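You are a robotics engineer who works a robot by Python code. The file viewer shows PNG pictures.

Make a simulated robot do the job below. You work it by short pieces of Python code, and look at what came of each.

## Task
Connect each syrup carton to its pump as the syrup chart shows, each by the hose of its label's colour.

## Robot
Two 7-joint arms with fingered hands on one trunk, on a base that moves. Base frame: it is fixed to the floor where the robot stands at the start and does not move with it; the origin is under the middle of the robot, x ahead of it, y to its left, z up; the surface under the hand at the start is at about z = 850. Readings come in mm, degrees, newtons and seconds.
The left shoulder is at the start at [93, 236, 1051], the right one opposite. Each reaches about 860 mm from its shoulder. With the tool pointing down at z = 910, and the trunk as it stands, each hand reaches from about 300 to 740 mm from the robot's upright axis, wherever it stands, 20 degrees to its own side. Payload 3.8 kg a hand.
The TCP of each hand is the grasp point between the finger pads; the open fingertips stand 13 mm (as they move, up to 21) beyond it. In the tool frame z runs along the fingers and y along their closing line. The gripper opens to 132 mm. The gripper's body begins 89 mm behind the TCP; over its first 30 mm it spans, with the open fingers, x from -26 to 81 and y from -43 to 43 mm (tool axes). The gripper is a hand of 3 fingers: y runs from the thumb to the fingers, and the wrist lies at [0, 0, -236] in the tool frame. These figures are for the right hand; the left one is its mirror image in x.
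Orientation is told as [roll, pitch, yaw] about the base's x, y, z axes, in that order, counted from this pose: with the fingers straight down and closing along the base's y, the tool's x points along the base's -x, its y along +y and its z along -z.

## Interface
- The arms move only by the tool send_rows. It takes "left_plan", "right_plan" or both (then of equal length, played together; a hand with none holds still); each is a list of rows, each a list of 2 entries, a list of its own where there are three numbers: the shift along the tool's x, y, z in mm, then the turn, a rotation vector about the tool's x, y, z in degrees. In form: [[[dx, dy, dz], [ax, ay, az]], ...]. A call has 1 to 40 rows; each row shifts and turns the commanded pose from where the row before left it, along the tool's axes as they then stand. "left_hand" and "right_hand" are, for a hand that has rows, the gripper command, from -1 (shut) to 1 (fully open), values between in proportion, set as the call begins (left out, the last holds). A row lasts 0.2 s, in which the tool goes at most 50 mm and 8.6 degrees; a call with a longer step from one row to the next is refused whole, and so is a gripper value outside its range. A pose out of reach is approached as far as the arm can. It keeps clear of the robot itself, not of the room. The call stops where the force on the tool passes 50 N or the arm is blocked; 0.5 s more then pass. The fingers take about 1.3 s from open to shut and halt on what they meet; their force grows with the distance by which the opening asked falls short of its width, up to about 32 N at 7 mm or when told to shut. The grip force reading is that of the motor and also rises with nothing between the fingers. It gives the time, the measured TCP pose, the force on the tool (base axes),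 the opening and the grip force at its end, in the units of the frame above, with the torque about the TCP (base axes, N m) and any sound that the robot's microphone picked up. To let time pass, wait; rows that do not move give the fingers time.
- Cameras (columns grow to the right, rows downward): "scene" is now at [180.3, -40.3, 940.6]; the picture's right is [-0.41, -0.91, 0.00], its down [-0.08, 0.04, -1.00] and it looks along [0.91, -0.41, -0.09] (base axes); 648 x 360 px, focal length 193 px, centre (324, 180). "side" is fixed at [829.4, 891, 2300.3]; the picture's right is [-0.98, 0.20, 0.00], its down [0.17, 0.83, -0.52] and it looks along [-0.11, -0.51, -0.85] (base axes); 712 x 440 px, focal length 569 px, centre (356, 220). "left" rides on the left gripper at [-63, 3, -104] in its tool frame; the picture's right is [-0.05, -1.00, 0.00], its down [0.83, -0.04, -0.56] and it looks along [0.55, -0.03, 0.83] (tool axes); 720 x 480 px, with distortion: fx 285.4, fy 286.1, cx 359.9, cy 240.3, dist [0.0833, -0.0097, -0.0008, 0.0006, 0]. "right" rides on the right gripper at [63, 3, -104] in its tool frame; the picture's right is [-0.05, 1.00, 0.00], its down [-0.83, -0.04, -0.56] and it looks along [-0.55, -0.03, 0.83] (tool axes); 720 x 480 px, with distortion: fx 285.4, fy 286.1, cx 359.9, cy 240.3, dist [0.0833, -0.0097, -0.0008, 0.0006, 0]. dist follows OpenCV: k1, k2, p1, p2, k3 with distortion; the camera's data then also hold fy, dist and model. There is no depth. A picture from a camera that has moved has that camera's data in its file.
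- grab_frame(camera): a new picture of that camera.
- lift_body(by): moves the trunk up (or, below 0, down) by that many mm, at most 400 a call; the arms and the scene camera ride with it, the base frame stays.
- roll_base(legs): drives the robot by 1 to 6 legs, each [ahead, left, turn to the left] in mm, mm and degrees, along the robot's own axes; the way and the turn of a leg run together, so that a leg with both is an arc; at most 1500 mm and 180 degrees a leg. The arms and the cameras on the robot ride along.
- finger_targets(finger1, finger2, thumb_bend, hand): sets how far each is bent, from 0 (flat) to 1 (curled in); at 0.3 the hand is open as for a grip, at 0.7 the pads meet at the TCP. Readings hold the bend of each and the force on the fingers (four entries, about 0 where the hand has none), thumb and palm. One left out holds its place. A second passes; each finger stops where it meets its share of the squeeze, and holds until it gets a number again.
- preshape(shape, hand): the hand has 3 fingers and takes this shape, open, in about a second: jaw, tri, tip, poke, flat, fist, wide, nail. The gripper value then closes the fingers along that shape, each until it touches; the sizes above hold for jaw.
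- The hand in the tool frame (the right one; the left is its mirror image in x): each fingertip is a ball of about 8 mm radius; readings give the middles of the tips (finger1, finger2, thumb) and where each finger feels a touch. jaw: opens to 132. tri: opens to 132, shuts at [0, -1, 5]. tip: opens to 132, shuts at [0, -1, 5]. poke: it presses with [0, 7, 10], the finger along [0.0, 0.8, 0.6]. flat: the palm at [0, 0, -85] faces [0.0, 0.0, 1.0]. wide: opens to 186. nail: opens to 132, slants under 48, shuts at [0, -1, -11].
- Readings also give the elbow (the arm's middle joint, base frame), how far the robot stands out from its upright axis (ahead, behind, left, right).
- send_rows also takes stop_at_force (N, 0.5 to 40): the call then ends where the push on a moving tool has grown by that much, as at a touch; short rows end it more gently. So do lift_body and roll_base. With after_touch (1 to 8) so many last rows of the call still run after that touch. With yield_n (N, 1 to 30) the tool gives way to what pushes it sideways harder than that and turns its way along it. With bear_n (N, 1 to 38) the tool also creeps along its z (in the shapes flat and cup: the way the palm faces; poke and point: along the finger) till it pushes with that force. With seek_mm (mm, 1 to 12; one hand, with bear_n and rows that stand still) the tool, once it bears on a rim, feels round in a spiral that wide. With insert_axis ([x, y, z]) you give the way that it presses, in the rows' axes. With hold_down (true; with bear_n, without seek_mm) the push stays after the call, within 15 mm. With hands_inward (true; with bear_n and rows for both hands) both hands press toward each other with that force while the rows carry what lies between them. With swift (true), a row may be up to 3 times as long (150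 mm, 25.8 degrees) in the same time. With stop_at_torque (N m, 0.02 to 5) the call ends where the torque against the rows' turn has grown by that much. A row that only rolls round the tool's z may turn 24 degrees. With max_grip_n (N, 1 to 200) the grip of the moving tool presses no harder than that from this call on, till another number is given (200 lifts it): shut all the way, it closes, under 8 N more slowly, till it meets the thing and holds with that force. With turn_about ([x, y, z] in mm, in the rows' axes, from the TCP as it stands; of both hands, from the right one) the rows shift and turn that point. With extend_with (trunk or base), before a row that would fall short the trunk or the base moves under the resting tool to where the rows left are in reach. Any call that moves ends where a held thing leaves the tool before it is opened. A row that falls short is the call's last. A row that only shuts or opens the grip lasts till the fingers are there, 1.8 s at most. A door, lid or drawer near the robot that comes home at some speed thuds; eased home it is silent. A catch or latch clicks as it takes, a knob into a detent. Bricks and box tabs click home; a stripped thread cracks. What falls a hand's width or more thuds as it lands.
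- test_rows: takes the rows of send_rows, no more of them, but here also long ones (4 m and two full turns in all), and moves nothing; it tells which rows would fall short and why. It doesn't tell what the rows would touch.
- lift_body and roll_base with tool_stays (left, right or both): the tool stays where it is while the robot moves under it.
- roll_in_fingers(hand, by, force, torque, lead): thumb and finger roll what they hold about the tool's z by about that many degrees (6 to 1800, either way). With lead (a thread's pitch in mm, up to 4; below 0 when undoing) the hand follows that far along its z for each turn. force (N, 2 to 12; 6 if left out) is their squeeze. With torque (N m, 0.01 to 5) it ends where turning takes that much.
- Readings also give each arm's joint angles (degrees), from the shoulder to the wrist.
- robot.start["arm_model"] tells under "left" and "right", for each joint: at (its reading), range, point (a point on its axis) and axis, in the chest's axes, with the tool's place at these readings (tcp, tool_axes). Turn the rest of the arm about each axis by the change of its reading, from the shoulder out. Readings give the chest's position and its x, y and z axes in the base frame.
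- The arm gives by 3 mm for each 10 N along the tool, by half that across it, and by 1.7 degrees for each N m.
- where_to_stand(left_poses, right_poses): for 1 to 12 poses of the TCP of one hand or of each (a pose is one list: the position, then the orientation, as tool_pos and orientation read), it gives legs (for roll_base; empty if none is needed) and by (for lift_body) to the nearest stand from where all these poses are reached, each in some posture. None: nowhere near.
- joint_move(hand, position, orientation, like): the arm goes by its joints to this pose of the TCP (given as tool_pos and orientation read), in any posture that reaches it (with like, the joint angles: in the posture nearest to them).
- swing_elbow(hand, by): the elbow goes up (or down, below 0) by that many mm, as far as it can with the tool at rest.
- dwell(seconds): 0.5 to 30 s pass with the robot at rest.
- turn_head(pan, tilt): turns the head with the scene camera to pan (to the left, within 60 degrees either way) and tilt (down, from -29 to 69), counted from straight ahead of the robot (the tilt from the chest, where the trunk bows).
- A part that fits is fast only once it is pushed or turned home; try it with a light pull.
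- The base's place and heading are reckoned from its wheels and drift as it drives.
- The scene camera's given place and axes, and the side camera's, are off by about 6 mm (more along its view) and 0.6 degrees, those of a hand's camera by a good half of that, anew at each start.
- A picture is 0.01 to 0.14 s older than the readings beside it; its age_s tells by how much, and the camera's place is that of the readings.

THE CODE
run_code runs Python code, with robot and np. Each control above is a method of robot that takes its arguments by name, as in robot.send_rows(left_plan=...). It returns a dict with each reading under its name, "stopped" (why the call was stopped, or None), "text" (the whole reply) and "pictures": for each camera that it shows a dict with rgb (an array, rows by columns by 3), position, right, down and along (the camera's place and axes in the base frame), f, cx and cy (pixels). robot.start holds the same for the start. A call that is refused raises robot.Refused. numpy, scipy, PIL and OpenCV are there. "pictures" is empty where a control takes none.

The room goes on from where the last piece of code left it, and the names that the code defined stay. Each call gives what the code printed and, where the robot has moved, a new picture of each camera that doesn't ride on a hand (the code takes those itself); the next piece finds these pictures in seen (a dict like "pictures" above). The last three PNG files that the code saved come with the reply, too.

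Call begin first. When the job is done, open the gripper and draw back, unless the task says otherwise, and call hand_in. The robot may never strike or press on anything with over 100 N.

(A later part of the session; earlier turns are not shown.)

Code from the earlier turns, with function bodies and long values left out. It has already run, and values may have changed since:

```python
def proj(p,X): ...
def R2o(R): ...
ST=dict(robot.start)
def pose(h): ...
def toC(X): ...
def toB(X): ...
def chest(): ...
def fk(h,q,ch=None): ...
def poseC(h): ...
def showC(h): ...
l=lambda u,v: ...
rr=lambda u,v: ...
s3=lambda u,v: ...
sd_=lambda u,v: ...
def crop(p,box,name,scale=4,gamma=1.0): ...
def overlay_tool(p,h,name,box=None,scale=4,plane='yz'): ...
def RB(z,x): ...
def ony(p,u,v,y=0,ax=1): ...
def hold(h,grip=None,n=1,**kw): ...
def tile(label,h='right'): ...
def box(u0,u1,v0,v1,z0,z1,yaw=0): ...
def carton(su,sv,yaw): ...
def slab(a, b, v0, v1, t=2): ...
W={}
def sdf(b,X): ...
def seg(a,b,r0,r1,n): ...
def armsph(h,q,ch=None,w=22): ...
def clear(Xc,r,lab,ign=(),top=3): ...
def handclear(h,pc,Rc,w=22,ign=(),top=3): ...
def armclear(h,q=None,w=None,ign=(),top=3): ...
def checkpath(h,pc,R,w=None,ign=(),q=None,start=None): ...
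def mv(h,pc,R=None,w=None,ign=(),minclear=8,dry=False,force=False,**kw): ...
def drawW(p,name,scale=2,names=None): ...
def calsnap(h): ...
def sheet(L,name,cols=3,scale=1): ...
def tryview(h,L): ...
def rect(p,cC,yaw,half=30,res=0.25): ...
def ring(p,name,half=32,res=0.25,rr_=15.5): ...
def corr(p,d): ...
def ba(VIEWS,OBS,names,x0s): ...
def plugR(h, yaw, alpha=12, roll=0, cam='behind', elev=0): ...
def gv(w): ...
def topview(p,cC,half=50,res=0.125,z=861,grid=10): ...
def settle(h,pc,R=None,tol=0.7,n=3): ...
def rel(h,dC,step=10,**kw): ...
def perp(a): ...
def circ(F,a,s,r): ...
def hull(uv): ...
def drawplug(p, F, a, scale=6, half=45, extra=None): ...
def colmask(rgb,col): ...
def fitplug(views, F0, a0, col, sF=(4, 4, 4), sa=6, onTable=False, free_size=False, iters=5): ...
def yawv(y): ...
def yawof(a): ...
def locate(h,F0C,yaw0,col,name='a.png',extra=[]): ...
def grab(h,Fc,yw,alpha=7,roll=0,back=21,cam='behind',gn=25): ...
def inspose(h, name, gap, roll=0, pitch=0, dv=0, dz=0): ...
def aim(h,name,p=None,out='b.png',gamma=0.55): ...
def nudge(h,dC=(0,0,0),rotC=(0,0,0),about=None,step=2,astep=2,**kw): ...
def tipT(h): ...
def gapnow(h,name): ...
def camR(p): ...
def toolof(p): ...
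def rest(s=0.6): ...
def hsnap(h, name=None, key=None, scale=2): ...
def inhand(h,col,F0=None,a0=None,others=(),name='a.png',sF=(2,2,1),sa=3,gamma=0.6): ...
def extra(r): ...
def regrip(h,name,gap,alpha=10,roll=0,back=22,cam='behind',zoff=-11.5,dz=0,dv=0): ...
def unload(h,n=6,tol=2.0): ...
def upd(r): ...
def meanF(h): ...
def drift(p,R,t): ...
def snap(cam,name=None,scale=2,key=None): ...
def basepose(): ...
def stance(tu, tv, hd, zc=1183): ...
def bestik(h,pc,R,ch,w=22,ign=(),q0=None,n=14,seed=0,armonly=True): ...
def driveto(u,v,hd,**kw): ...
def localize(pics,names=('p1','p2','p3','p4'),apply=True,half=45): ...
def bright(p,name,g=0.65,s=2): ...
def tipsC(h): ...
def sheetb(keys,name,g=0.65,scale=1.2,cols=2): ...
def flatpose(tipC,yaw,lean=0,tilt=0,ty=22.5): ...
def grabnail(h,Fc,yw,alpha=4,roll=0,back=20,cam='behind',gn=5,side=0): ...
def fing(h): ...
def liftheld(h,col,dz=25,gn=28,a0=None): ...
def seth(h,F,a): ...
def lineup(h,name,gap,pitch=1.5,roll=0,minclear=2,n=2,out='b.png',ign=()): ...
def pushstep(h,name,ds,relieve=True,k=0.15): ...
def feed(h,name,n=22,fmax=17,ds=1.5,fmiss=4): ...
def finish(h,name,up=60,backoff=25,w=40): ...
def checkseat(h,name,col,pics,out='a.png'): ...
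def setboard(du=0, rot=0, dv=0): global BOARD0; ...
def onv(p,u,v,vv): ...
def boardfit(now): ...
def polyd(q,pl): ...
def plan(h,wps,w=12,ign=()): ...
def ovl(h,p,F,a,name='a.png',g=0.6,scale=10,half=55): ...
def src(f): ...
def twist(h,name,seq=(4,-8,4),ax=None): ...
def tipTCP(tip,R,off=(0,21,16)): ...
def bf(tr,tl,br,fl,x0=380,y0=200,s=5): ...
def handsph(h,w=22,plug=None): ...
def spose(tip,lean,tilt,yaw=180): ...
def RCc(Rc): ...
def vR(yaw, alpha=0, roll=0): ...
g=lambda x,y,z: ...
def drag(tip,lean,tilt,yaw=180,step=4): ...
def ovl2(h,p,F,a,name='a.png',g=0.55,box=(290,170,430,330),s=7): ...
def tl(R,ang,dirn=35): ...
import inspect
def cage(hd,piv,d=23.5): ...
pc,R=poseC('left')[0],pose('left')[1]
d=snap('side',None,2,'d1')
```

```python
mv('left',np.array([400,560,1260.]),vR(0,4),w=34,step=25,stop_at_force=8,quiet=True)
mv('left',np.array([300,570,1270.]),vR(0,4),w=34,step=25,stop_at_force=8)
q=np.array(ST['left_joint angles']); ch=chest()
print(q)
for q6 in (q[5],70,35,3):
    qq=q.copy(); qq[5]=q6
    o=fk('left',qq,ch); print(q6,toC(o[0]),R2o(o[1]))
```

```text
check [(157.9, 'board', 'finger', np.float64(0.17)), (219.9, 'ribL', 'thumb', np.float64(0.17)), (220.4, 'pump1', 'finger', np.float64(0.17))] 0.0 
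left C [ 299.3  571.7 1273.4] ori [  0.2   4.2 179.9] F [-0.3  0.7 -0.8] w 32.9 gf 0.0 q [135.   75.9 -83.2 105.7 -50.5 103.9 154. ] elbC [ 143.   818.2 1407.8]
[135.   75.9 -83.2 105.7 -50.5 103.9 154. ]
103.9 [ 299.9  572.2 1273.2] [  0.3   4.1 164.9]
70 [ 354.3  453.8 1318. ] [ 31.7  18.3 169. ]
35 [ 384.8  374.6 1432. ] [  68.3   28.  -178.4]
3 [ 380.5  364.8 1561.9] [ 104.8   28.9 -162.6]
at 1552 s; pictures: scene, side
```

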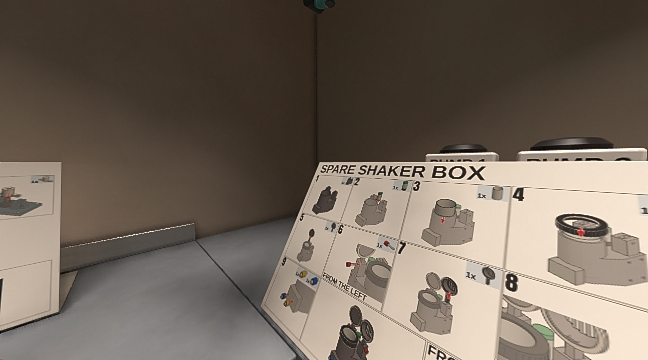

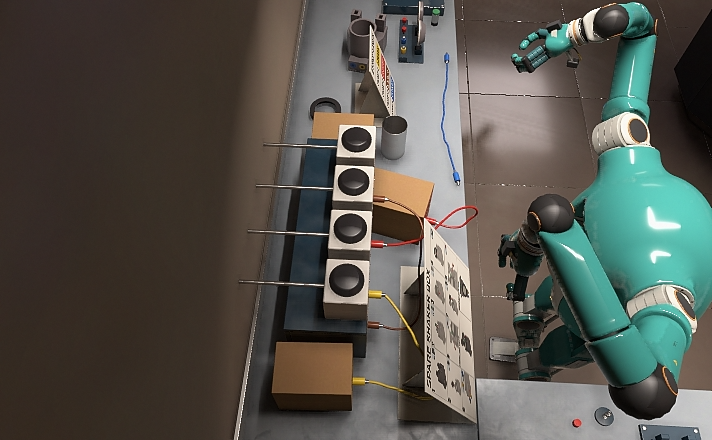

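```python
def jm(h,qq):
    o=fk(h,np.array(qq,float),chest())
    r=upd(robot.joint_move(hand=h,position=[float(x) for x in o[0]],orientation=[float(x) for x in R2o(o[1])],like=[float(x) for x in qq]))
    showC(h); print(ST['stopped'])
q=np.array(ST['left_joint angles'])
q1=q.copy(); q1[5]=12; jm('left',q1)
q=np.array(ST['left_joint angles'])
q2=q.copy(); q2[4]+=180; q2[5]=-12; q2[6]-=180; print(q2); jm('left',q2)
```

```text
left C [ 369.1  363.4 1536. ] ori [  95.4   30.8 -152.9] F [ 0.2 -0.6  0.3] w 33.0 gf 0.1 q [136.1  77.2 -82.5 106.3 -46.1  12.8 149.8] elbC [ 139.5  823.9 1409.8]
None
[136.1  77.2 -82.5 106.3 133.9 -12.  -30.2]
left C [ 360.4  367.3 1544.9] ori [  96.3   31.2 -153.2] F [ 0.5 -0.8 -0.5] w 33.0 gf 0.0 q [131.8  77.7 -75.5 106.5 129.4 -14.9 -26.8] elbC [ 144.3  827.8 1397.9]
None
at 1560 s; pictures: scene, side
```

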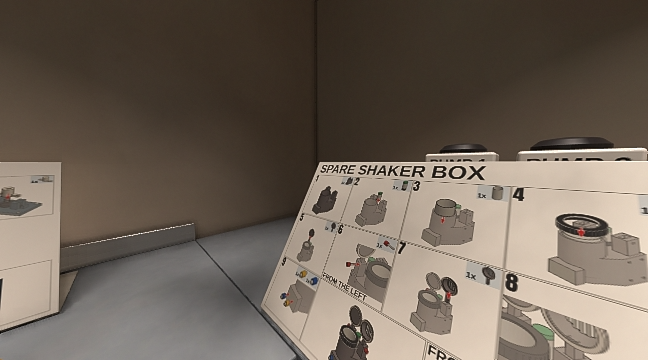

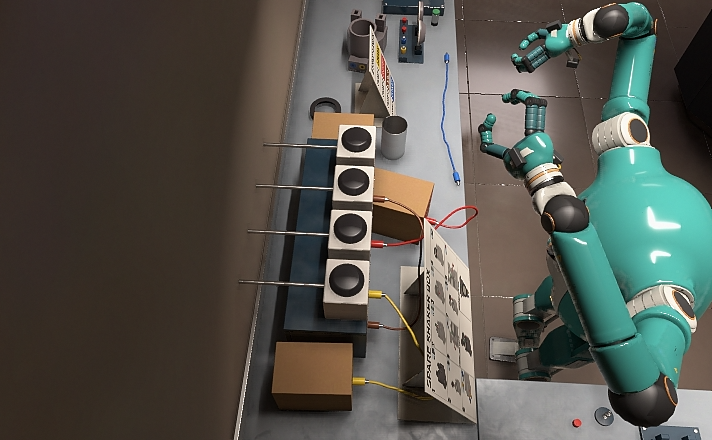

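```python
q=np.array(ST['left_joint angles']); q[5]=-100; jm('left',q)
qL=np.array([100,70,-80,95,105,-80,-30.]); qR=np.array([100,70,-80,95,105,-80,-30.])
seth('right',np.array([-21,-2.5,-11.]),np.array([-0.995,-0.07,0.07]))
Wcup=W.pop('cup')
def ev(h,pc,R,ch,q0,w=20):
    o=bestik(h,np.array(pc,float),R,ch,w=w,q0=q0,n=6)
    if not o: return None
    return o[0]
for (tu,tv,hd) in [(-20,-200,0),(20,-200,0),(20,-150,0),(20,-100,0),(20,-260,0)]:
    ax,ch=stance(tu,tv,hd)
    print((tu,tv,hd),ax)
    for nm,h,pc,R in [('N','left',(320,10,848),plugR('left',100,4)),('Fp','right',(335,-480,848),plugR('right',-90,4)),('cup','right',(520,-73,945),plugR('right',0,0)),
        ('tonic','right',*inspose('right','tonic',0,0,1)),('p4','left',*inspose('left','p4',0,0,1))]:
        o=ev(h,pc,R,ch,qL)
        print('  ',nm,None if o is None else (o[0],o[1],np.round(o[2]),np.round(o[3])))
for roll in (-30,-20,-10,0,10,20,30):
    pc,R=inspose('right','tonic',0,roll,1)
    print(roll,pc,handclear('right',pc,R,w=15) if True else '')
W['cup']=Wcup
```

```text
left C [ 296.1  558.2 1295.1] ori [  7.5   9.5 176.2] F [-0.5  0.5 -0.7] w 33.0 gf 0.1 q [133.6  79.  -76.8 106.9 130.1 -99.8 -28.5] elbC [ 136.4  834.6 1399.4]
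None
(-20, -200, 0) [  45. -200.    0.]
   N ((143.8, 'cherry', 'fore'), 7, array([ 111.,   58., -131.,  137.,   73.,  -48.,  109.]), array([ 332.,  196., 1304.]))
   Fp ((54.4, 'stuffR', 'fore'), 8, array([ 81.,  81., -98., 136.,  72., -67.,  76.]), array([ 241., -710., 1225.]))
   cup ((106.3, 'schart', 'fore'), 31, array([111.,   8., -97.,  55., 114., -75., -25.]), array([ 371., -324., 1247.]))
   tonic None
   p4 ((107.7, 'dome4', 'fore'), 30, array([ 98.,  75., -82.,  90., 101., -85., -56.]), array([ 277.,  271., 1282.]))
(20, -200, 0) [  85. -200.    0.]
   N None
   Fp ((54.0, 'stuffR', 'fore'), 2, array([ 114.,   71., -143.,  142.,   63.,  -46.,   94.]), array([ 322., -652., 1315.]))
   cup ((103.7, 'schart', 'fore'), 34, array([113.,  11., -98.,  68., 113., -71., -17.]), array([ 413., -339., 1266.]))
   tonic ((63.7, 'pump4', 'fore'), 19, array([101.,  -4., -87.,  42.,  94., -76., -28.]), array([ 393., -281., 1178.]))
   p4 ((107.8, 'dome4', 'fore'), 24, array([ 87.,  79., -66., 100.,  98., -91., -50.]), array([ 295.,  296., 1257.]))
(20, -150, 0) [  85. -150.    0.]
   N ((140.9, 'cherry', 'fore'), 3, array([ 113.,   45., -128.,  141.,   68.,  -48.,  128.]), array([ 402.,  181., 1303.]))
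   Fp ((54.3, 'stuffR', 'fore'), 3, array([  76.,   93., -100.,  141.,   68.,  -64.,   70.]), array([ 218., -689., 1241.]))
   cup ((104.1, 'schart', 'fore'), 43, array([113.,  20., -99.,  79., 111., -69., -15.]), array([ 421., -338., 1279.]))
   tonic ((63.7, 'pump4', 'fore'), 31, array([103.,   8., -94.,  60.,  99., -71., -23.]), array([ 418., -288., 1205.]))
   p4 ((107.7, 'dome4', 'fore'), 31, array([100.,  75., -81., 102., 102., -84., -44.]), array([ 314.,  322., 1289.]))
(20, -100, 0) [  85. -100.    0.]
   N ((147.9, 'cherry', 'fore'), 7, array([ 119.,   33., -127.,  137.,   74.,  -42.,  134.]), array([ 411.,  155., 1320.]))
   Fp ((54.3, 'stuffR', 'fore'), 6, array([  75.,  101., -100.,  138.,   71.,  -59.,   57.]), array([ 176., -648., 1257.]))
   cup ((104.7, 'schart', 'fore'), 47, array([ 112.,   29., -100.,   88.,  110.,  -67.,  -15.]), array([ 422., -335., 1288.]))
   tonic ((63.6, 'pump4', 'fore'), 40, array([102.,  17., -95.,  72.,  96., -69., -20.]), array([ 430., -290., 1213.]))
   p4 ((107.7, 'dome4', 'fore'), 31, array([102.,  69., -81., 103., 101., -84., -37.]), array([ 339.,  346., 1291.]))
(20, -260, 0) [  85. -260.    0.]
   N None
   Fp ((54.0, 'stuffR', 'fore'), 2, array([ 114.,   57., -136.,  142.,   65.,  -46.,  107.]), array([ 370., -654., 1312.]))
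   cup ((104.2, 'schart', 'fore'), 21, array([113.,  -2., -96.,  49., 116., -76., -21.]), array([ 388., -335., 1242.]))
   tonic None
   p4 ((107.7, 'dome4', 'fore'), 31, array([ 95.,  86., -81.,  96., 102., -84., -61.]), array([ 265.,  248., 1284.]))
-30 [565.6 -35.5 887.4] [(-41.7, 'pump4', 'wrist'), (-29.9, 'shelftop', 'wrist'), (-29.5, 'shelfR', 'wrist')]
-20 [565.6 -33.5 886.6] [(-21.8, 'pump4', 'wrist'), (-15.1, 'shelftop', 'wrist'), (-14.0, 'shelfR', 'palm')]
-10 [565.6 -31.3 886.2] [(-12.0, 'tonic', 'finger'), (-6.0, 'shelfR', 'finger'), (7.7, 'shelftop', 'palm')]
0 [565.6 -29.1 886.2] [(-10.0, 'tonic', 'finger'), (0.3, 'shelfR', 'finger'), (22.5, 'shelftop', 'palm')]
10 [565.6 -27.  886.6] [(-7.9, 'tonic', 'finger'), (8.2, 'shelfR', 'finger'), (33.7, 'counter', 'thumb')]
20 [565.6 -24.9 887.3] [(-6.5, 'tonic', 'finger'), (17.6, 'shelfR', 'finger'), (27.1, 'counter', 'thumb')]
30 [565.6 -23.1 888.4] [(-4.9, 'tonic', 'finger'), (20.8, 'counter', 'thumb'), (25.6, 'shelfR', 'finger')]
at 1563 s; pictures: scene, side
```

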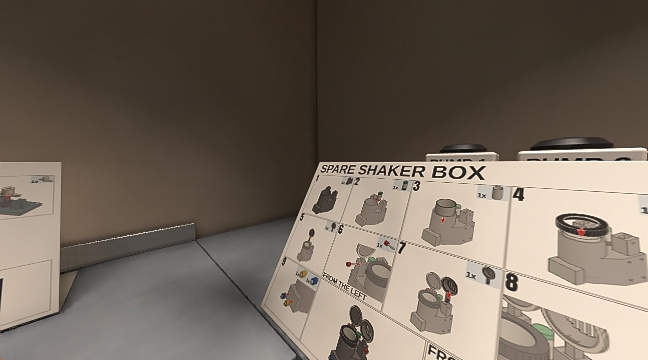

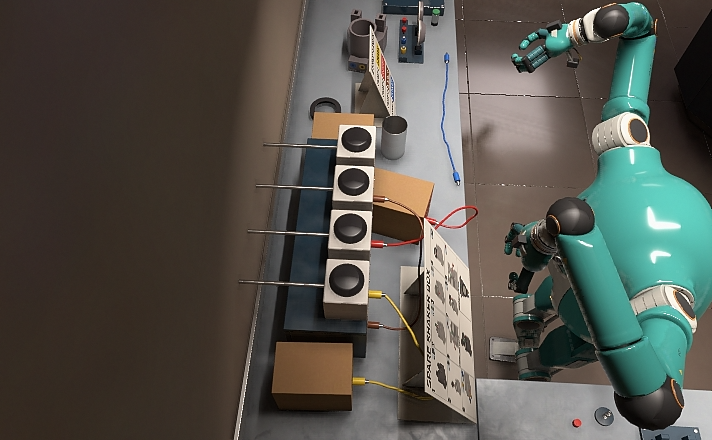

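```python
p=snap('side',None,2,'d1')
for px in [(1350,143),(1380,205),(1424,270),(1410,20)]:
    print(px,[np.round(g(px[0],px[1],z)) for z in (0,400,800)])
upd(robot.turn_head(pan=-60,tilt=35))
snap('scene','a.png',2,'sc')
print(ST['stands out'])
```

```text
(1350, 143) [array([-1093., -1425.,     0.]), array([-804., -990.,  400.]), array([-515., -555.,  800.])]
(1380, 205) [array([-1119., -1190.,     0.]), array([-825., -796.,  400.]), array([-532., -402.,  800.])]
(1424, 270) [array([-1177.,  -965.,     0.]), array([-873., -610.,  400.]), array([-569., -255.,  800.])]
(1410, 20) [array([-1402., -1972.,     0.]), array([-1059., -1442.,   400.]), array([-716., -912.,  800.])]
[352.0, 280.0, 521.0, 619.0]
at 1565 s; pictures: scene, side, a.png
```

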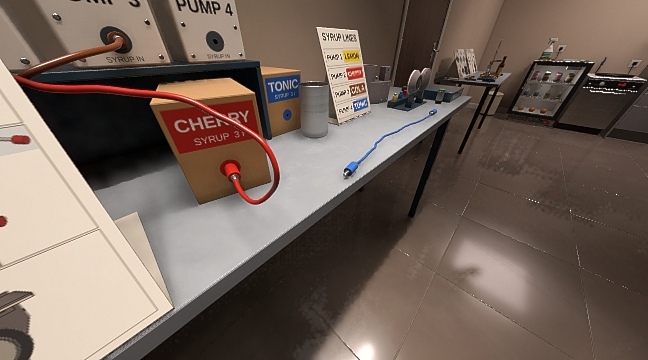

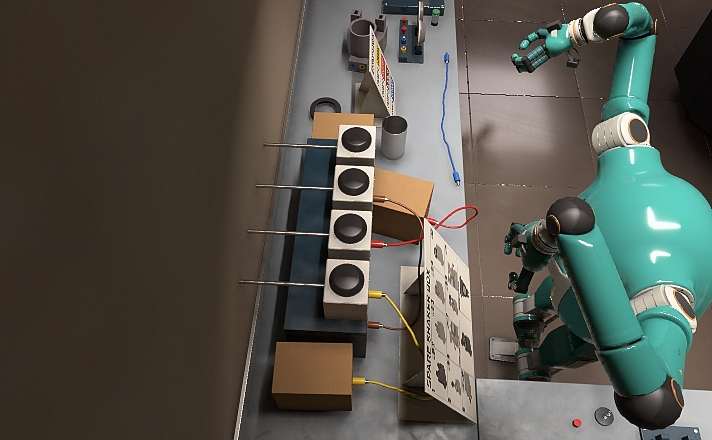

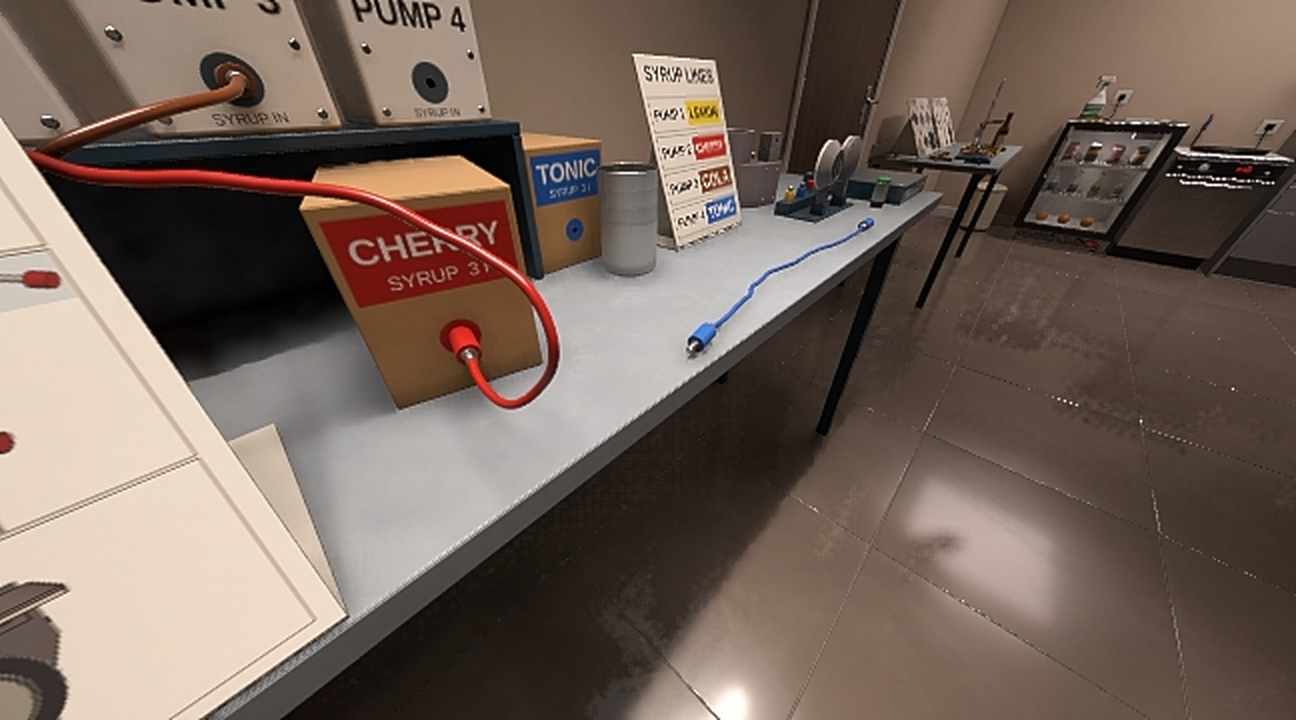

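```python
upd(robot.turn_head(pan=0,tilt=20))
driveto(-39,-80,0)
driveto(30,-80,0)
showC('left'); showC('right')
pS=snap('scene','a.png',2,'sc')
pL=hsnap('left','l.png','l0')
src(localize)
```

```text
legs [[0.0, 0.0, 1.7], [0.2, -463.1, 0.0]]
[-46.  -84.8  -0.4]
legs [[0.0, 0.0, 0.4], [76.0, 4.8, 0.0]]
[ 32.8 -74.1   0.3]
left C [ 362.8  108.3 1295.2] ori [  7.6   9.6 178.1] F [-1.4  0.2  0. ] w 33.0 gf 0.1 q [133.6  78.9 -76.8 106.9 130.1 -99.8 -28.5] elbC [ 196.5  379.5 1400.8]
right C [ 316.7 -486.1 1296.3] ori [  1.7 -48.2 -20. ] F [ 0.4 -0.9 -0.3] w 38.2 gf 0.2 q [121.9 125.9 -57.5 135.9 102.1 -96.9 -33.1] elbC [ -12.3 -618.6 1284.8]
TR obs piv obs pics to L10 p names to L9 n ring + NULL p, n g g to L3 to L2 g 'inl' BINARY_SUBSCR 0.8 bool(> to L4 to L2 g 'con' BINARY_SUBSCR 25 bool(> to L5 to L2 14 g 'r' BINARY_SUBSCR bool(< to L7 17 bool(< to L6 to L2 to L8 to L2 obs append + NULL|self p, n g to L2 to L1 toB + NULL (576, 320, 0 piv piv <code object TR at 0x7f9b05e2c190, file "code51", line 17> closure TR TR obs <code object f at 0x5581679355c0, file "code51", line 18> closure f least_squares + NULL f np zeros + NULL|self 3 'soft_l1' ('loss', s np sqrt + NULL|self np diag + NULL|self np linalg inv + NULL|self s jac T s jac @ sd print + NULL 'localize' obs p n g to L13 p, n g, p 'cam' BINARY_SUBSCR n round + NULL g 'r' BINARY_SUBSCR 1 to L12 g n p 'corr' np round + NULL|self s x 2 tolist + NULL|self 'sd' np round + NULL|self sd 2 tolist + NULL|self 'res' np round + NULL|self s fun None -3 BINARY_SLICE 1 apply to L21 TR s x R, t R DR 'R' BINARY_SUBSCR @ DR 'R' R DR 't' BINARY_SUBSCR @ t + DR 't' upd + NULL RAW items + NULL|self k v to L19 k, v k ('stopped', 'heard' to L18 to L16 k, v to L16 v k print + NULL 'base' np array + NULL|self basepose + NULL None g n p v k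 Rot from_euler + NULL|self 'z' x 2 BINARY_SUBSCR True ('degrees', as_matrix + NULL|self R, R piv R piv @ - toB + NULL x 0 BINARY_SUBSCR x 1 BINARY_SUBSCR 0 + RETURN_VALUE TR x R, t r obs to L2 p, n g drift + NULL p, R t q toB + NULL SOCK n BINARY_SUBSCR 0 BINARY_SUBSCR X np linalg norm + NULL|self X, q 'position' BINARY_SUBSCR - q 'f' BINARY_SUBSCR / k r append + NULL|self proj + NULL q, X 0 BINARY_SUBSCR g 'uv' BINARY_SUBSCR - k * 0.8 / to L1 np concatenate + NULL|self r, x (15, 15, 1.0 / + RETURN_VALUE
at 1573 s; pictures: scene, side, a.png, l.png
```

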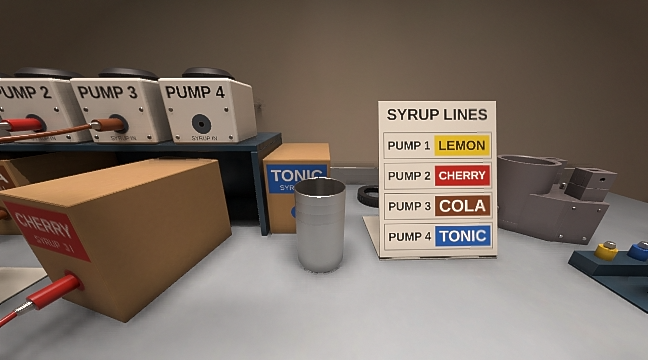

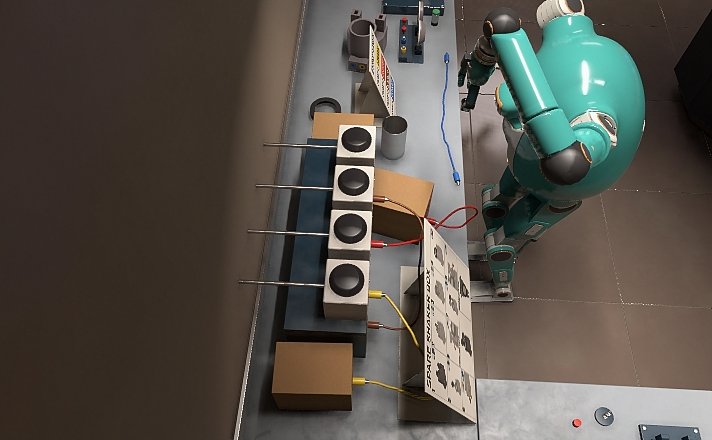

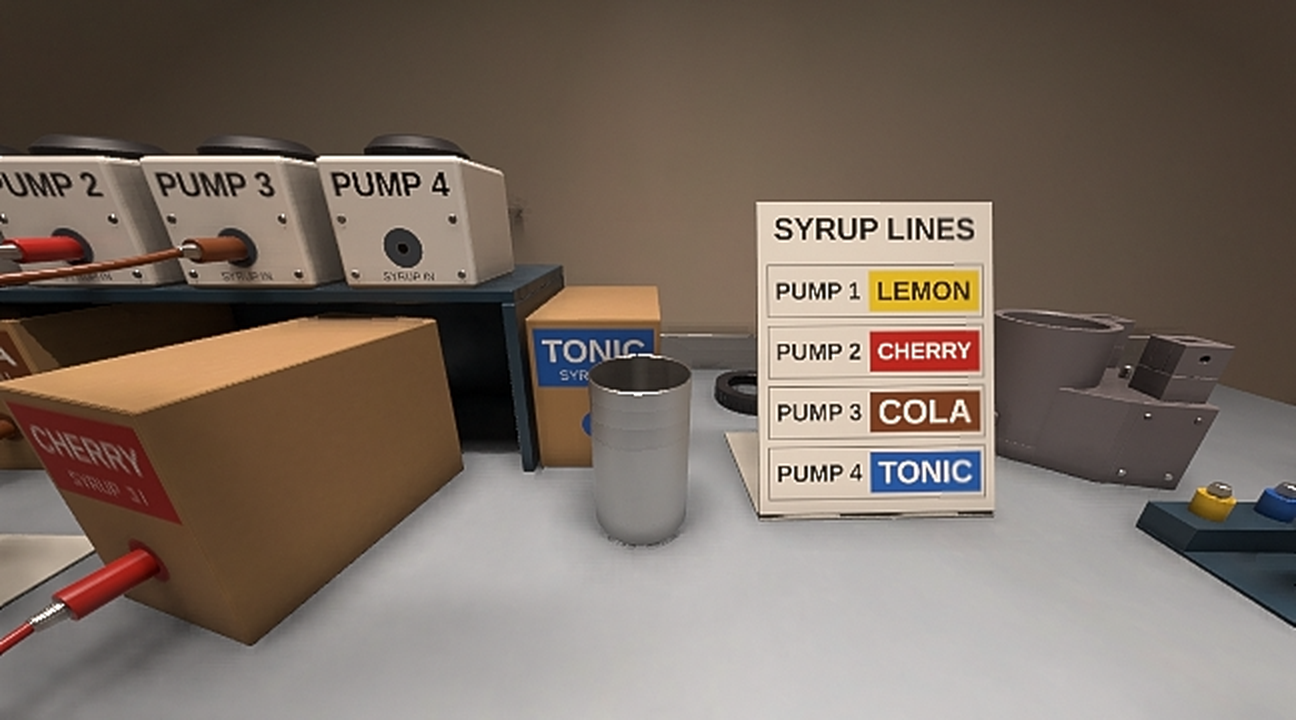

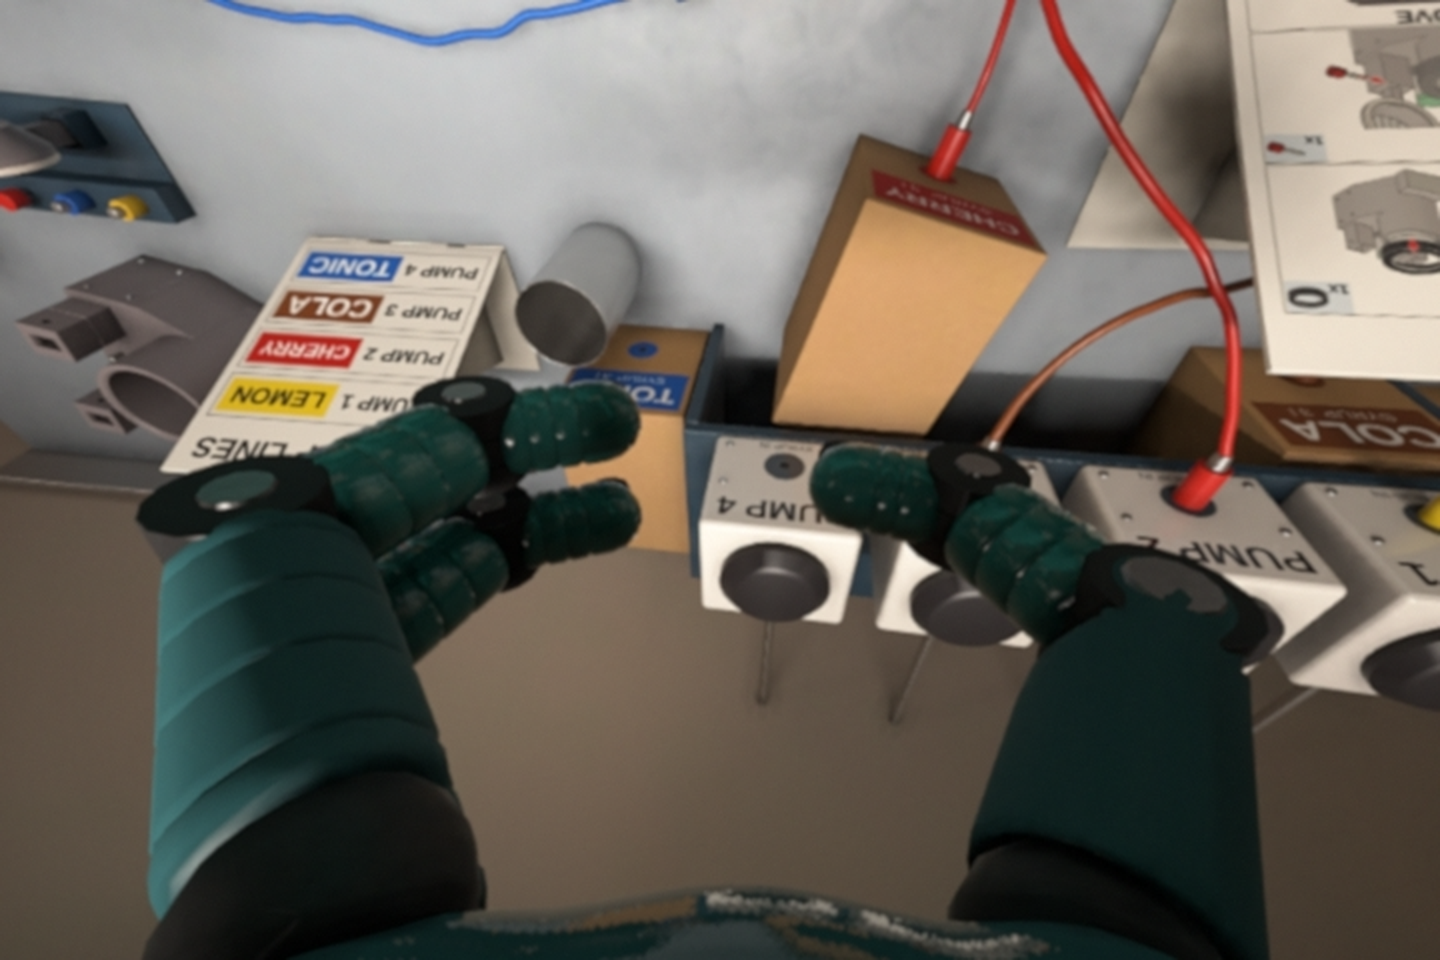

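```python
localize([pS,pL],names=('p4','tonic'))
pS=snap('scene',None,2,'sc'); pL=hsnap('left',None,'l0'); pD=snap('side',None,2,'d1')
CUP0={'S':pS,'L':pL,'D':pD}
import cv2
from PIL import Image
def drawcup(p,c,r0,r1,z1,box,scale):
    x0,y0,x1,y1=box
    im=cv2.resize(p['rgb'][y0:y1,x0:x1],None,fx=scale,fy=scale,interpolation=cv2.INTER_CUBIC).copy()
    t=np.linspace(0,2*np.pi,60)
    for r,z in ((r0,850),(r1,z1)):
        X=toB(np.c_[c[0]+r*np.cos(t),c[1]+r*np.sin(t),np.full(60,z)])
        uv=proj(p,X)
        pts=((uv-[x0,y0]+0.5)*scale-0.5).round().astype(np.int32)
        cv2.polylines(im,[pts],True,(255,0,0),1)
    return im
def cupview(c,r0,r1,z1,ps,name='a.png'):
    ims=[]
    for p in ps:
        uv=proj(p,toB(np.array([c[0],c[1],915.])))[0]
        hw=int(100*p['f']/np.linalg.norm(toB(np.array([c[0],c[1],915.]))-p['position']))+6
        b=(max(0,int(uv[0])-hw),max(0,int(uv[1])-hw),int(uv[0])+hw,int(uv[1])+hw)
        im=drawcup(p,c,r0,r1,z1,b,480/(2*hw))
        o=np.zeros((480,480,3),np.uint8); o[:min(480,im.shape[0]),:min(480,im.shape[1])]=im[:480,:480]; ims.append(o)
    Image.fromarray(np.hstack(ims)).save(name)
cupview((520,-73),38,38,980,[pS,pL,pD])
```

```text
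localize [('scene', 'p4', np.float64(15.7)), ('left', 'p4', np.float64(15.3)), ('left', 'tonic', np.float64(15.2))] corr [9.05, -1.81, -0.27] sd [3.09, 0.8, 0.56] res [ 4.6  0.2  0.5 -0.8  1.2 -0.3]
base [ 40.  -73.4   0. ]
at 1573 s; pictures: a.png
```

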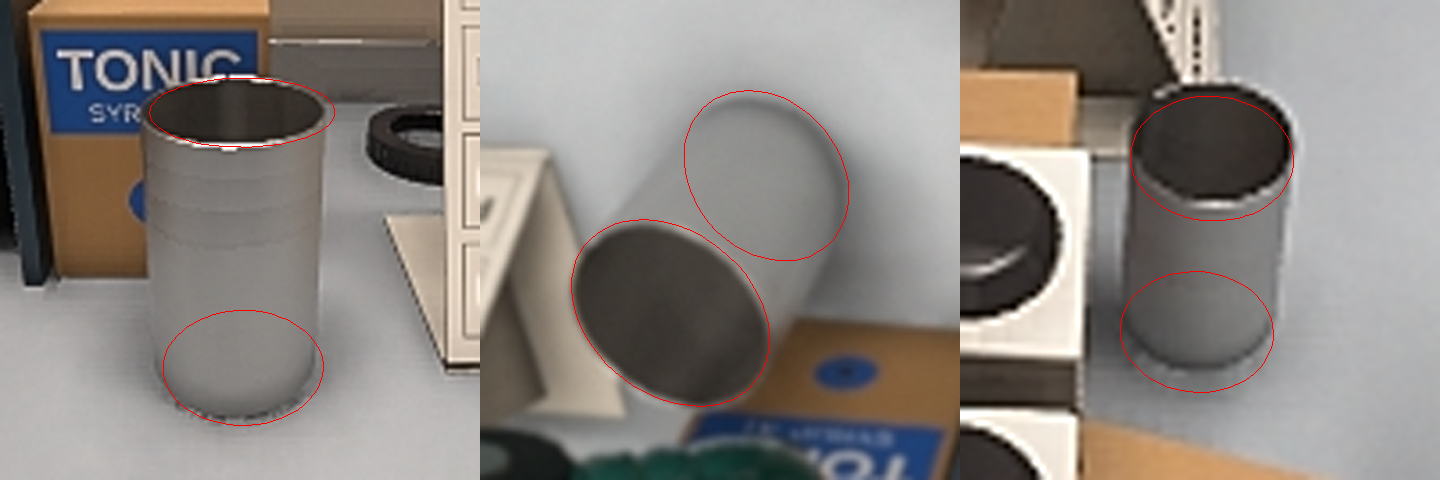

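```python
mv('left',np.array([330,240,1260.]),vR(0,4),w=34,step=30,stop_at_force=8,quiet=True)
upd(robot.preshape(shape='jaw',hand='right'))
hold('right',gv(104),4)
Rc=plugR('right',0,0)
mv('right',np.array([400,-330,1200.]),Rc,w=104,step=30,stop_at_force=8,quiet=True)
mv('right',np.array([480,-120,1090.]),Rc,w=104,step=25,stop_at_force=8,quiet=True)
mv('right',np.array([520,-73,1050.]),Rc,w=104,step=20,stop_at_force=8)
rest(0.5); showC('right'); print(tipsC('right'))
pR=hsnap('right','l.png','r0'); pS=snap('scene',None,2,'sc')
cupview((520,-73),38,38,980,[pS,pR])
```

```text
check [(55.6, 'shelftop', 'finger', np.float64(1.0)), (57.7, 'tonic', 'finger', np.float64(1.0)), (60.0, 'shelfR', 'finger', np.float64(1.0))] 0.0 
right C [ 518.9  -76.1 1048.3] ori [-0.2  0.1  0.5] F [-0.1  0.2 -0.2] w 100.7 gf 0.0 q [106.3  32.7 -79.3  78.3 104.  -89.5 -23. ] elbC [ 378.3 -337.6 1279.1]
right C [ 518.9  -76.2 1048.3] ori [-0.2  0.1  0.5] F [-0.2  0.8  0.2] w 100.7 gf 0.1 q [106.3  32.7 -79.3  78.3 104.  -89.5 -23. ] elbC [ 378.3 -337.6 1279.1]
[[ 505.1  -15.9 1043.2]
 [ 530.8  -15.8 1042.9]
 [ 519.4 -136.6 1044.2]]
at 1609 s; pictures: scene, side, l.png, a.png
```

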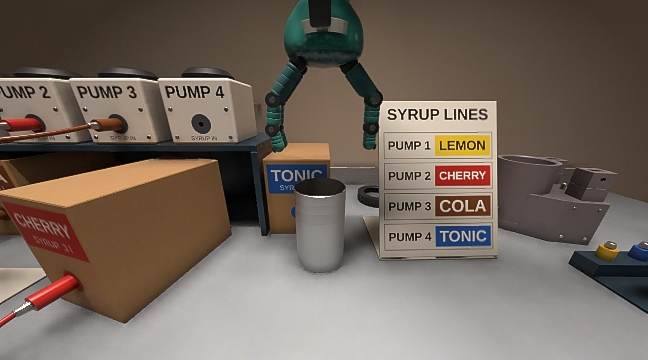

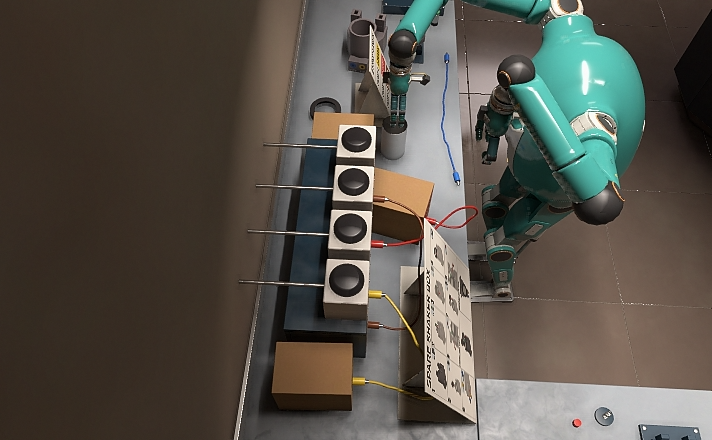

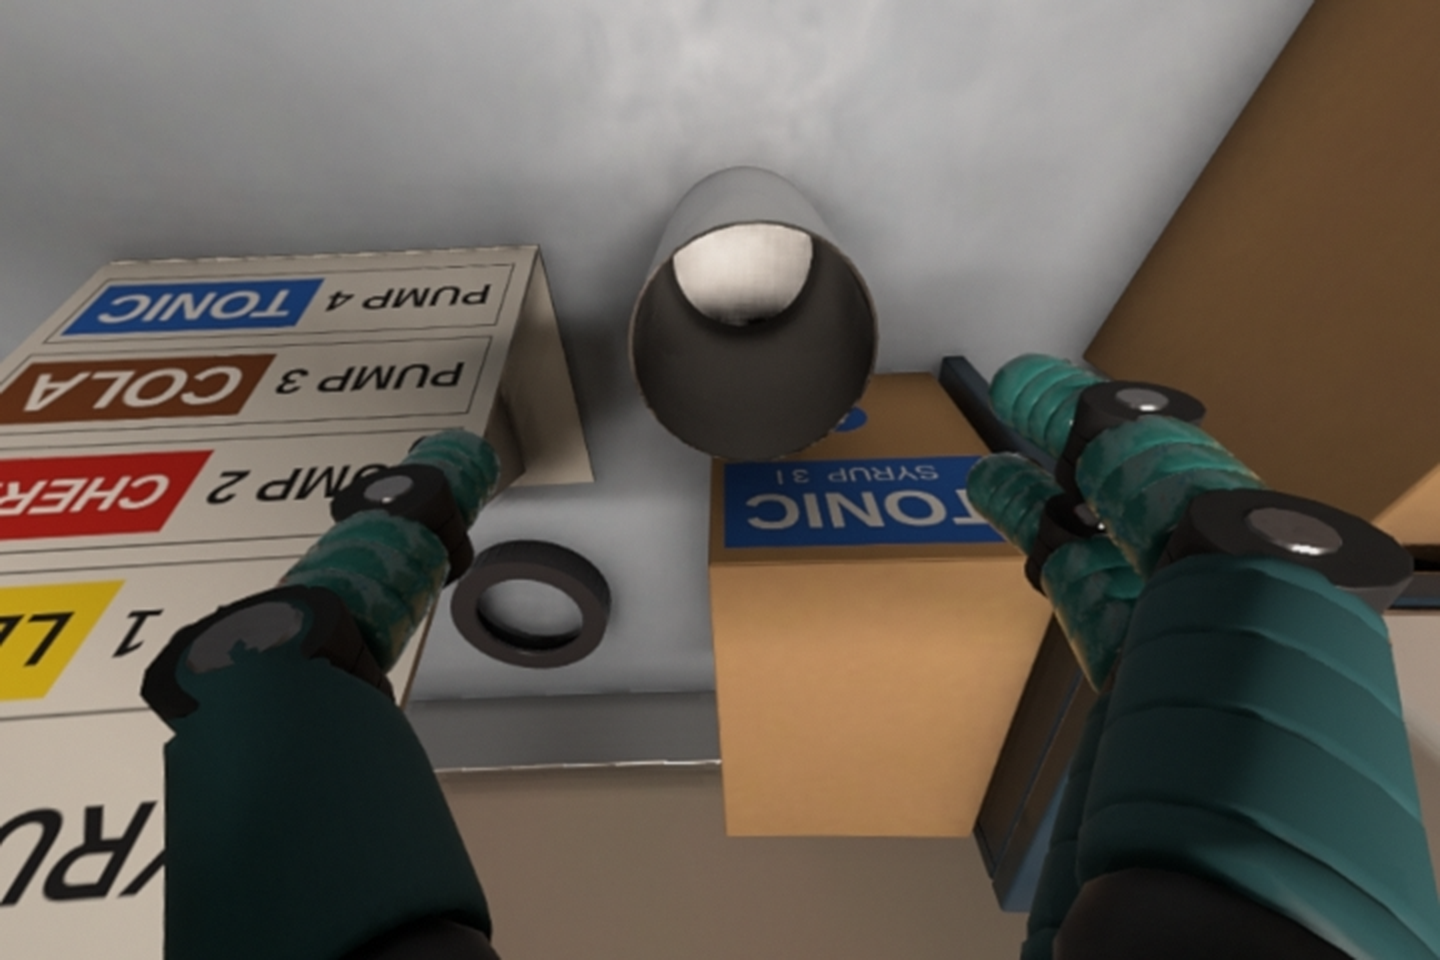

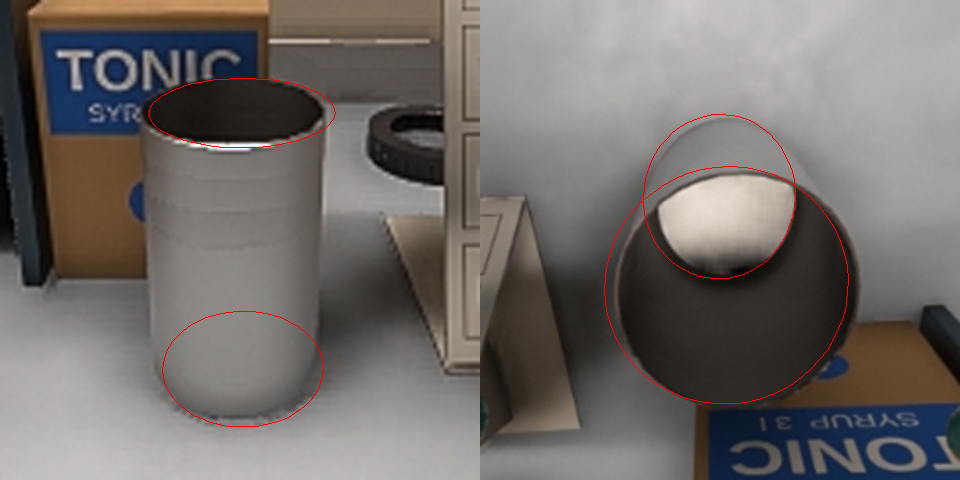

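```python
mv('right',np.array([521,-69.5,1000.]),Rc,w=104,step=10,stop_at_force=4,ign=('cup',),quiet=True)
rest(0.5); showC('right')
pc=poseC('right')[0]
t=np.array([521,-70.5,945.])
mv('right',t,Rc,w=104,step=6,stop_at_force=3,ign=('cup',))
rest(0.5); showC('right')
hold('right',gv(84),3); fing('right')
hold('right',-1,8,max_grip_n=6); showC('right'); fing('right')
CUPG=poseC('right')[0].copy()
pR=hsnap('right','l.png','r0')
```

```text
right C [ 519.8  -65.4 1000.5] ori [0.4 0.1 0. ] F [ 0.4  0.2 -0.5] w 100.7 gf 0.2 q [102.4  30.4 -80.7  78.2 100.6 -85.7 -21.7] elbC [ 381.  -333.2 1252.9]
  check [(33.4, 'schart', 'thumb', np.float64(1.0)), (36.8, 'tonic', 'finger', np.float64(1.0)), (44.0, 'shelfR', 'finger', np.float64(0.33))] 0.0 
right C [523.  -72.4 947. ] ori [-0.1  0.  -0.1] F [-0.5 -0.3 -0.1] w 100.7 gf 0.1 q [ 98.4  29.1 -84.1  78.4  97.3 -81.  -21.5] elbC [ 384.2 -332.  1225.1]
right C [522.9 -72.4 946.8] ori [-0.1  0.  -0.1] F [ 0.1 -0.1  0.1] w 100.7 gf 0.0 q [ 98.4  29.1 -84.1  78.4  97.3 -81.  -21.5] elbC [ 384.2 -332.  1225.1]
  tips [[12.2, 49.8, 5.7], [-11.9, 49.9, 4.5], [0.6, -51.0, 4.1]] ff [0.0, 0.1, 0.0, 0.0, 0.0, 0.0] touch [[8.4, 9.2, -11.1], [-11.2, 6.7, -10.8], [-0.4, -8.8, -11.6]] w 83.7 gf 0.0 M [-0.05, -0.01, 0.01]
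right C [520.9 -71.7 947.2] ori [-0.2 -0.1 -0.1] F [-0.3 -0.2 -0.6] w 69.6 gf 6.5 q [ 98.4  29.2 -84.2  78.7  97.3 -81.  -21.3] elbC [ 384.2 -332.  1225.1]
  tips [[12.6, 40.4, 5.4], [-12.4, 41.0, 5.8], [0.0, -44.9, 3.9]] ff [2.8, 2.5, 0.1, 0.0, 5.5, 0.1] touch [[9.9, 35.7, 5.0], [-10.3, 34.9, 6.2], [1.0, -39.0, 4.1]] w 69.6 gf 6.5 M [-0.03, 0.0, 0.02]
at 1619 s; pictures: scene, side, l.png
```

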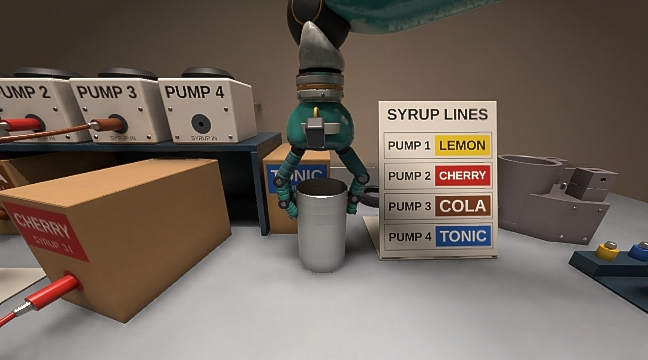

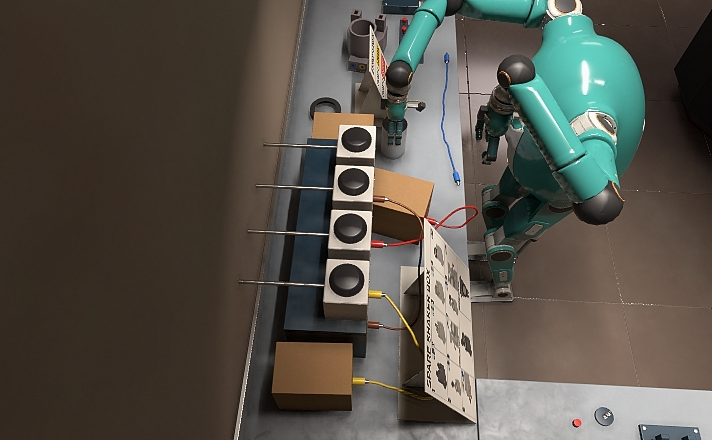

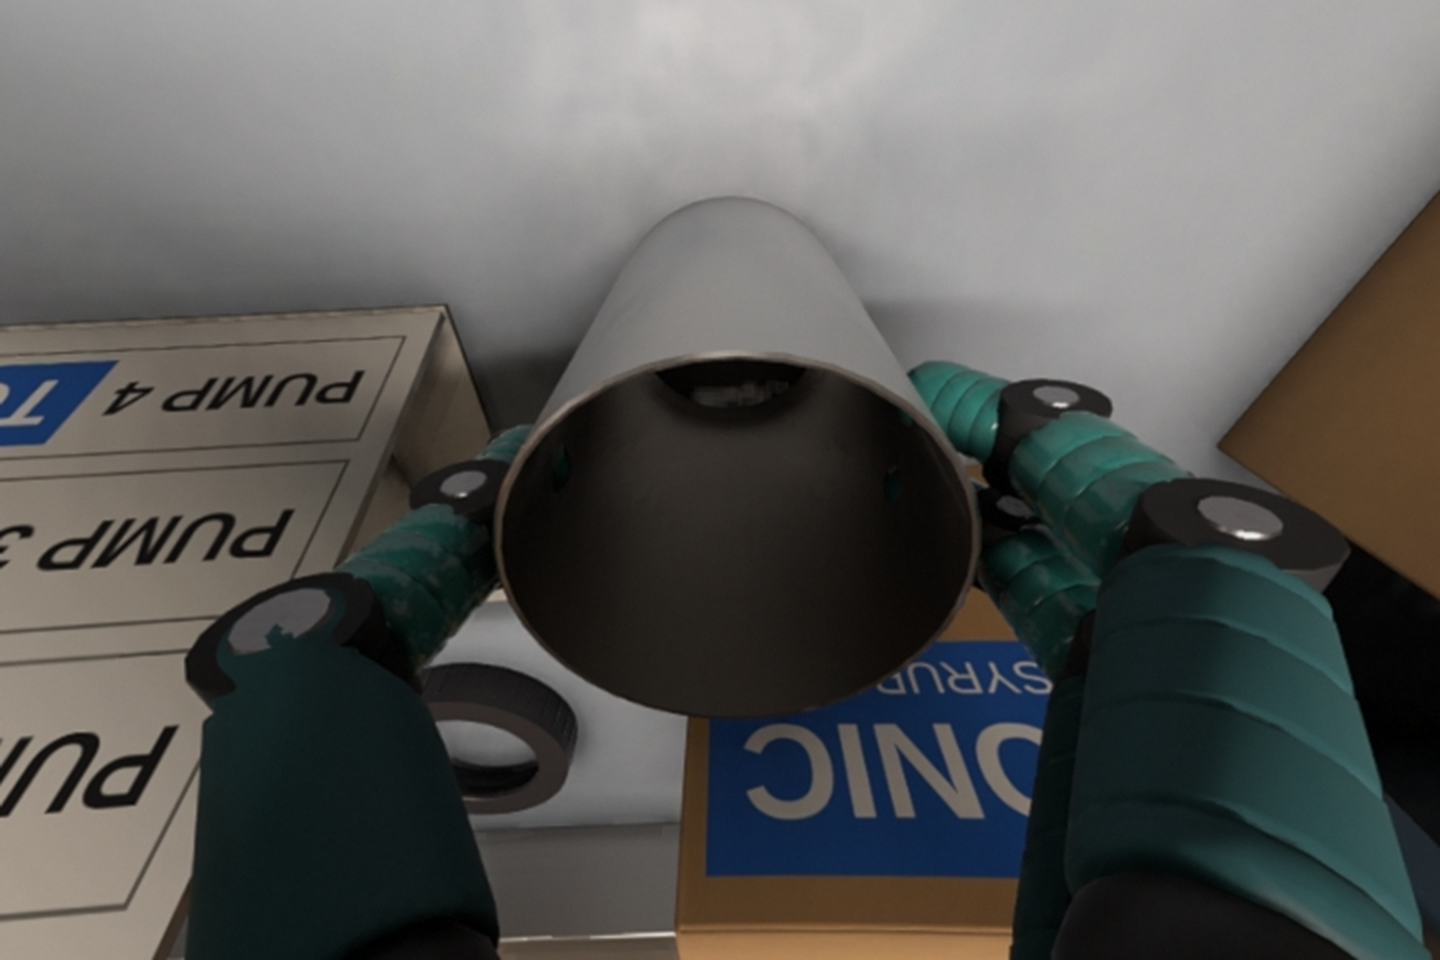

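```python
hold('right',-1,2,max_grip_n=10)
Wcup=W.pop('cup')
z0=CUPG[2]
mv('right',np.array([CUPG[0]-2,CUPG[1],z0+20]),Rc,w=72,step=4,stop_at_force=8,quiet=True)
rest(0.6); showC('right'); fing('right'); print(meanF('right'))
mv('right',np.array([455,-90,z0+20]),Rc,w=72,step=12,stop_at_force=5,quiet=True)
mv('right',np.array([455,-275,z0+20]),Rc,w=72,step=15,stop_at_force=5,quiet=True)
rest(0.5); showC('right')
pR=hsnap('right','l.png','r0')
```

```text
right C [519.4 -72.6 966.3] ori [-0.1  0.  -0.1] F [ 1.  -1.2 -1. ] w 68.6 gf 10.0 q [ 99.8  30.1 -82.9  79.4  98.4 -82.8 -21.1] elbC [ 382.7 -335.7 1235.5]
  tips [[12.6, 40.4, 5.4], [-11.6, 40.8, 5.4], [0.0, -44.9, 3.9]] ff [4.7, 4.7, 0.1, 0.0, 9.3, 0.0] touch [[11.2, 35.1, 4.9], [-10.3, 34.7, 4.3], [0.9, -39.1, 4.4]] w 68.6 gf 10.0 M [0.0, 0.0, 0.0]
[ 0.1 -0.  -1.4]
right C [ 455.4 -276.1  966.8] ori [ 0.2  0.1 -0.1] F [ 0.3 -0.7 -1. ] w 68.6 gf 9.9 q [ 92.7  67.4 -83.6 112.9  97.2 -78.7 -26. ] elbC [ 298.5 -526.3 1257.3]
at 1635 s; pictures: scene, side, l.png
```

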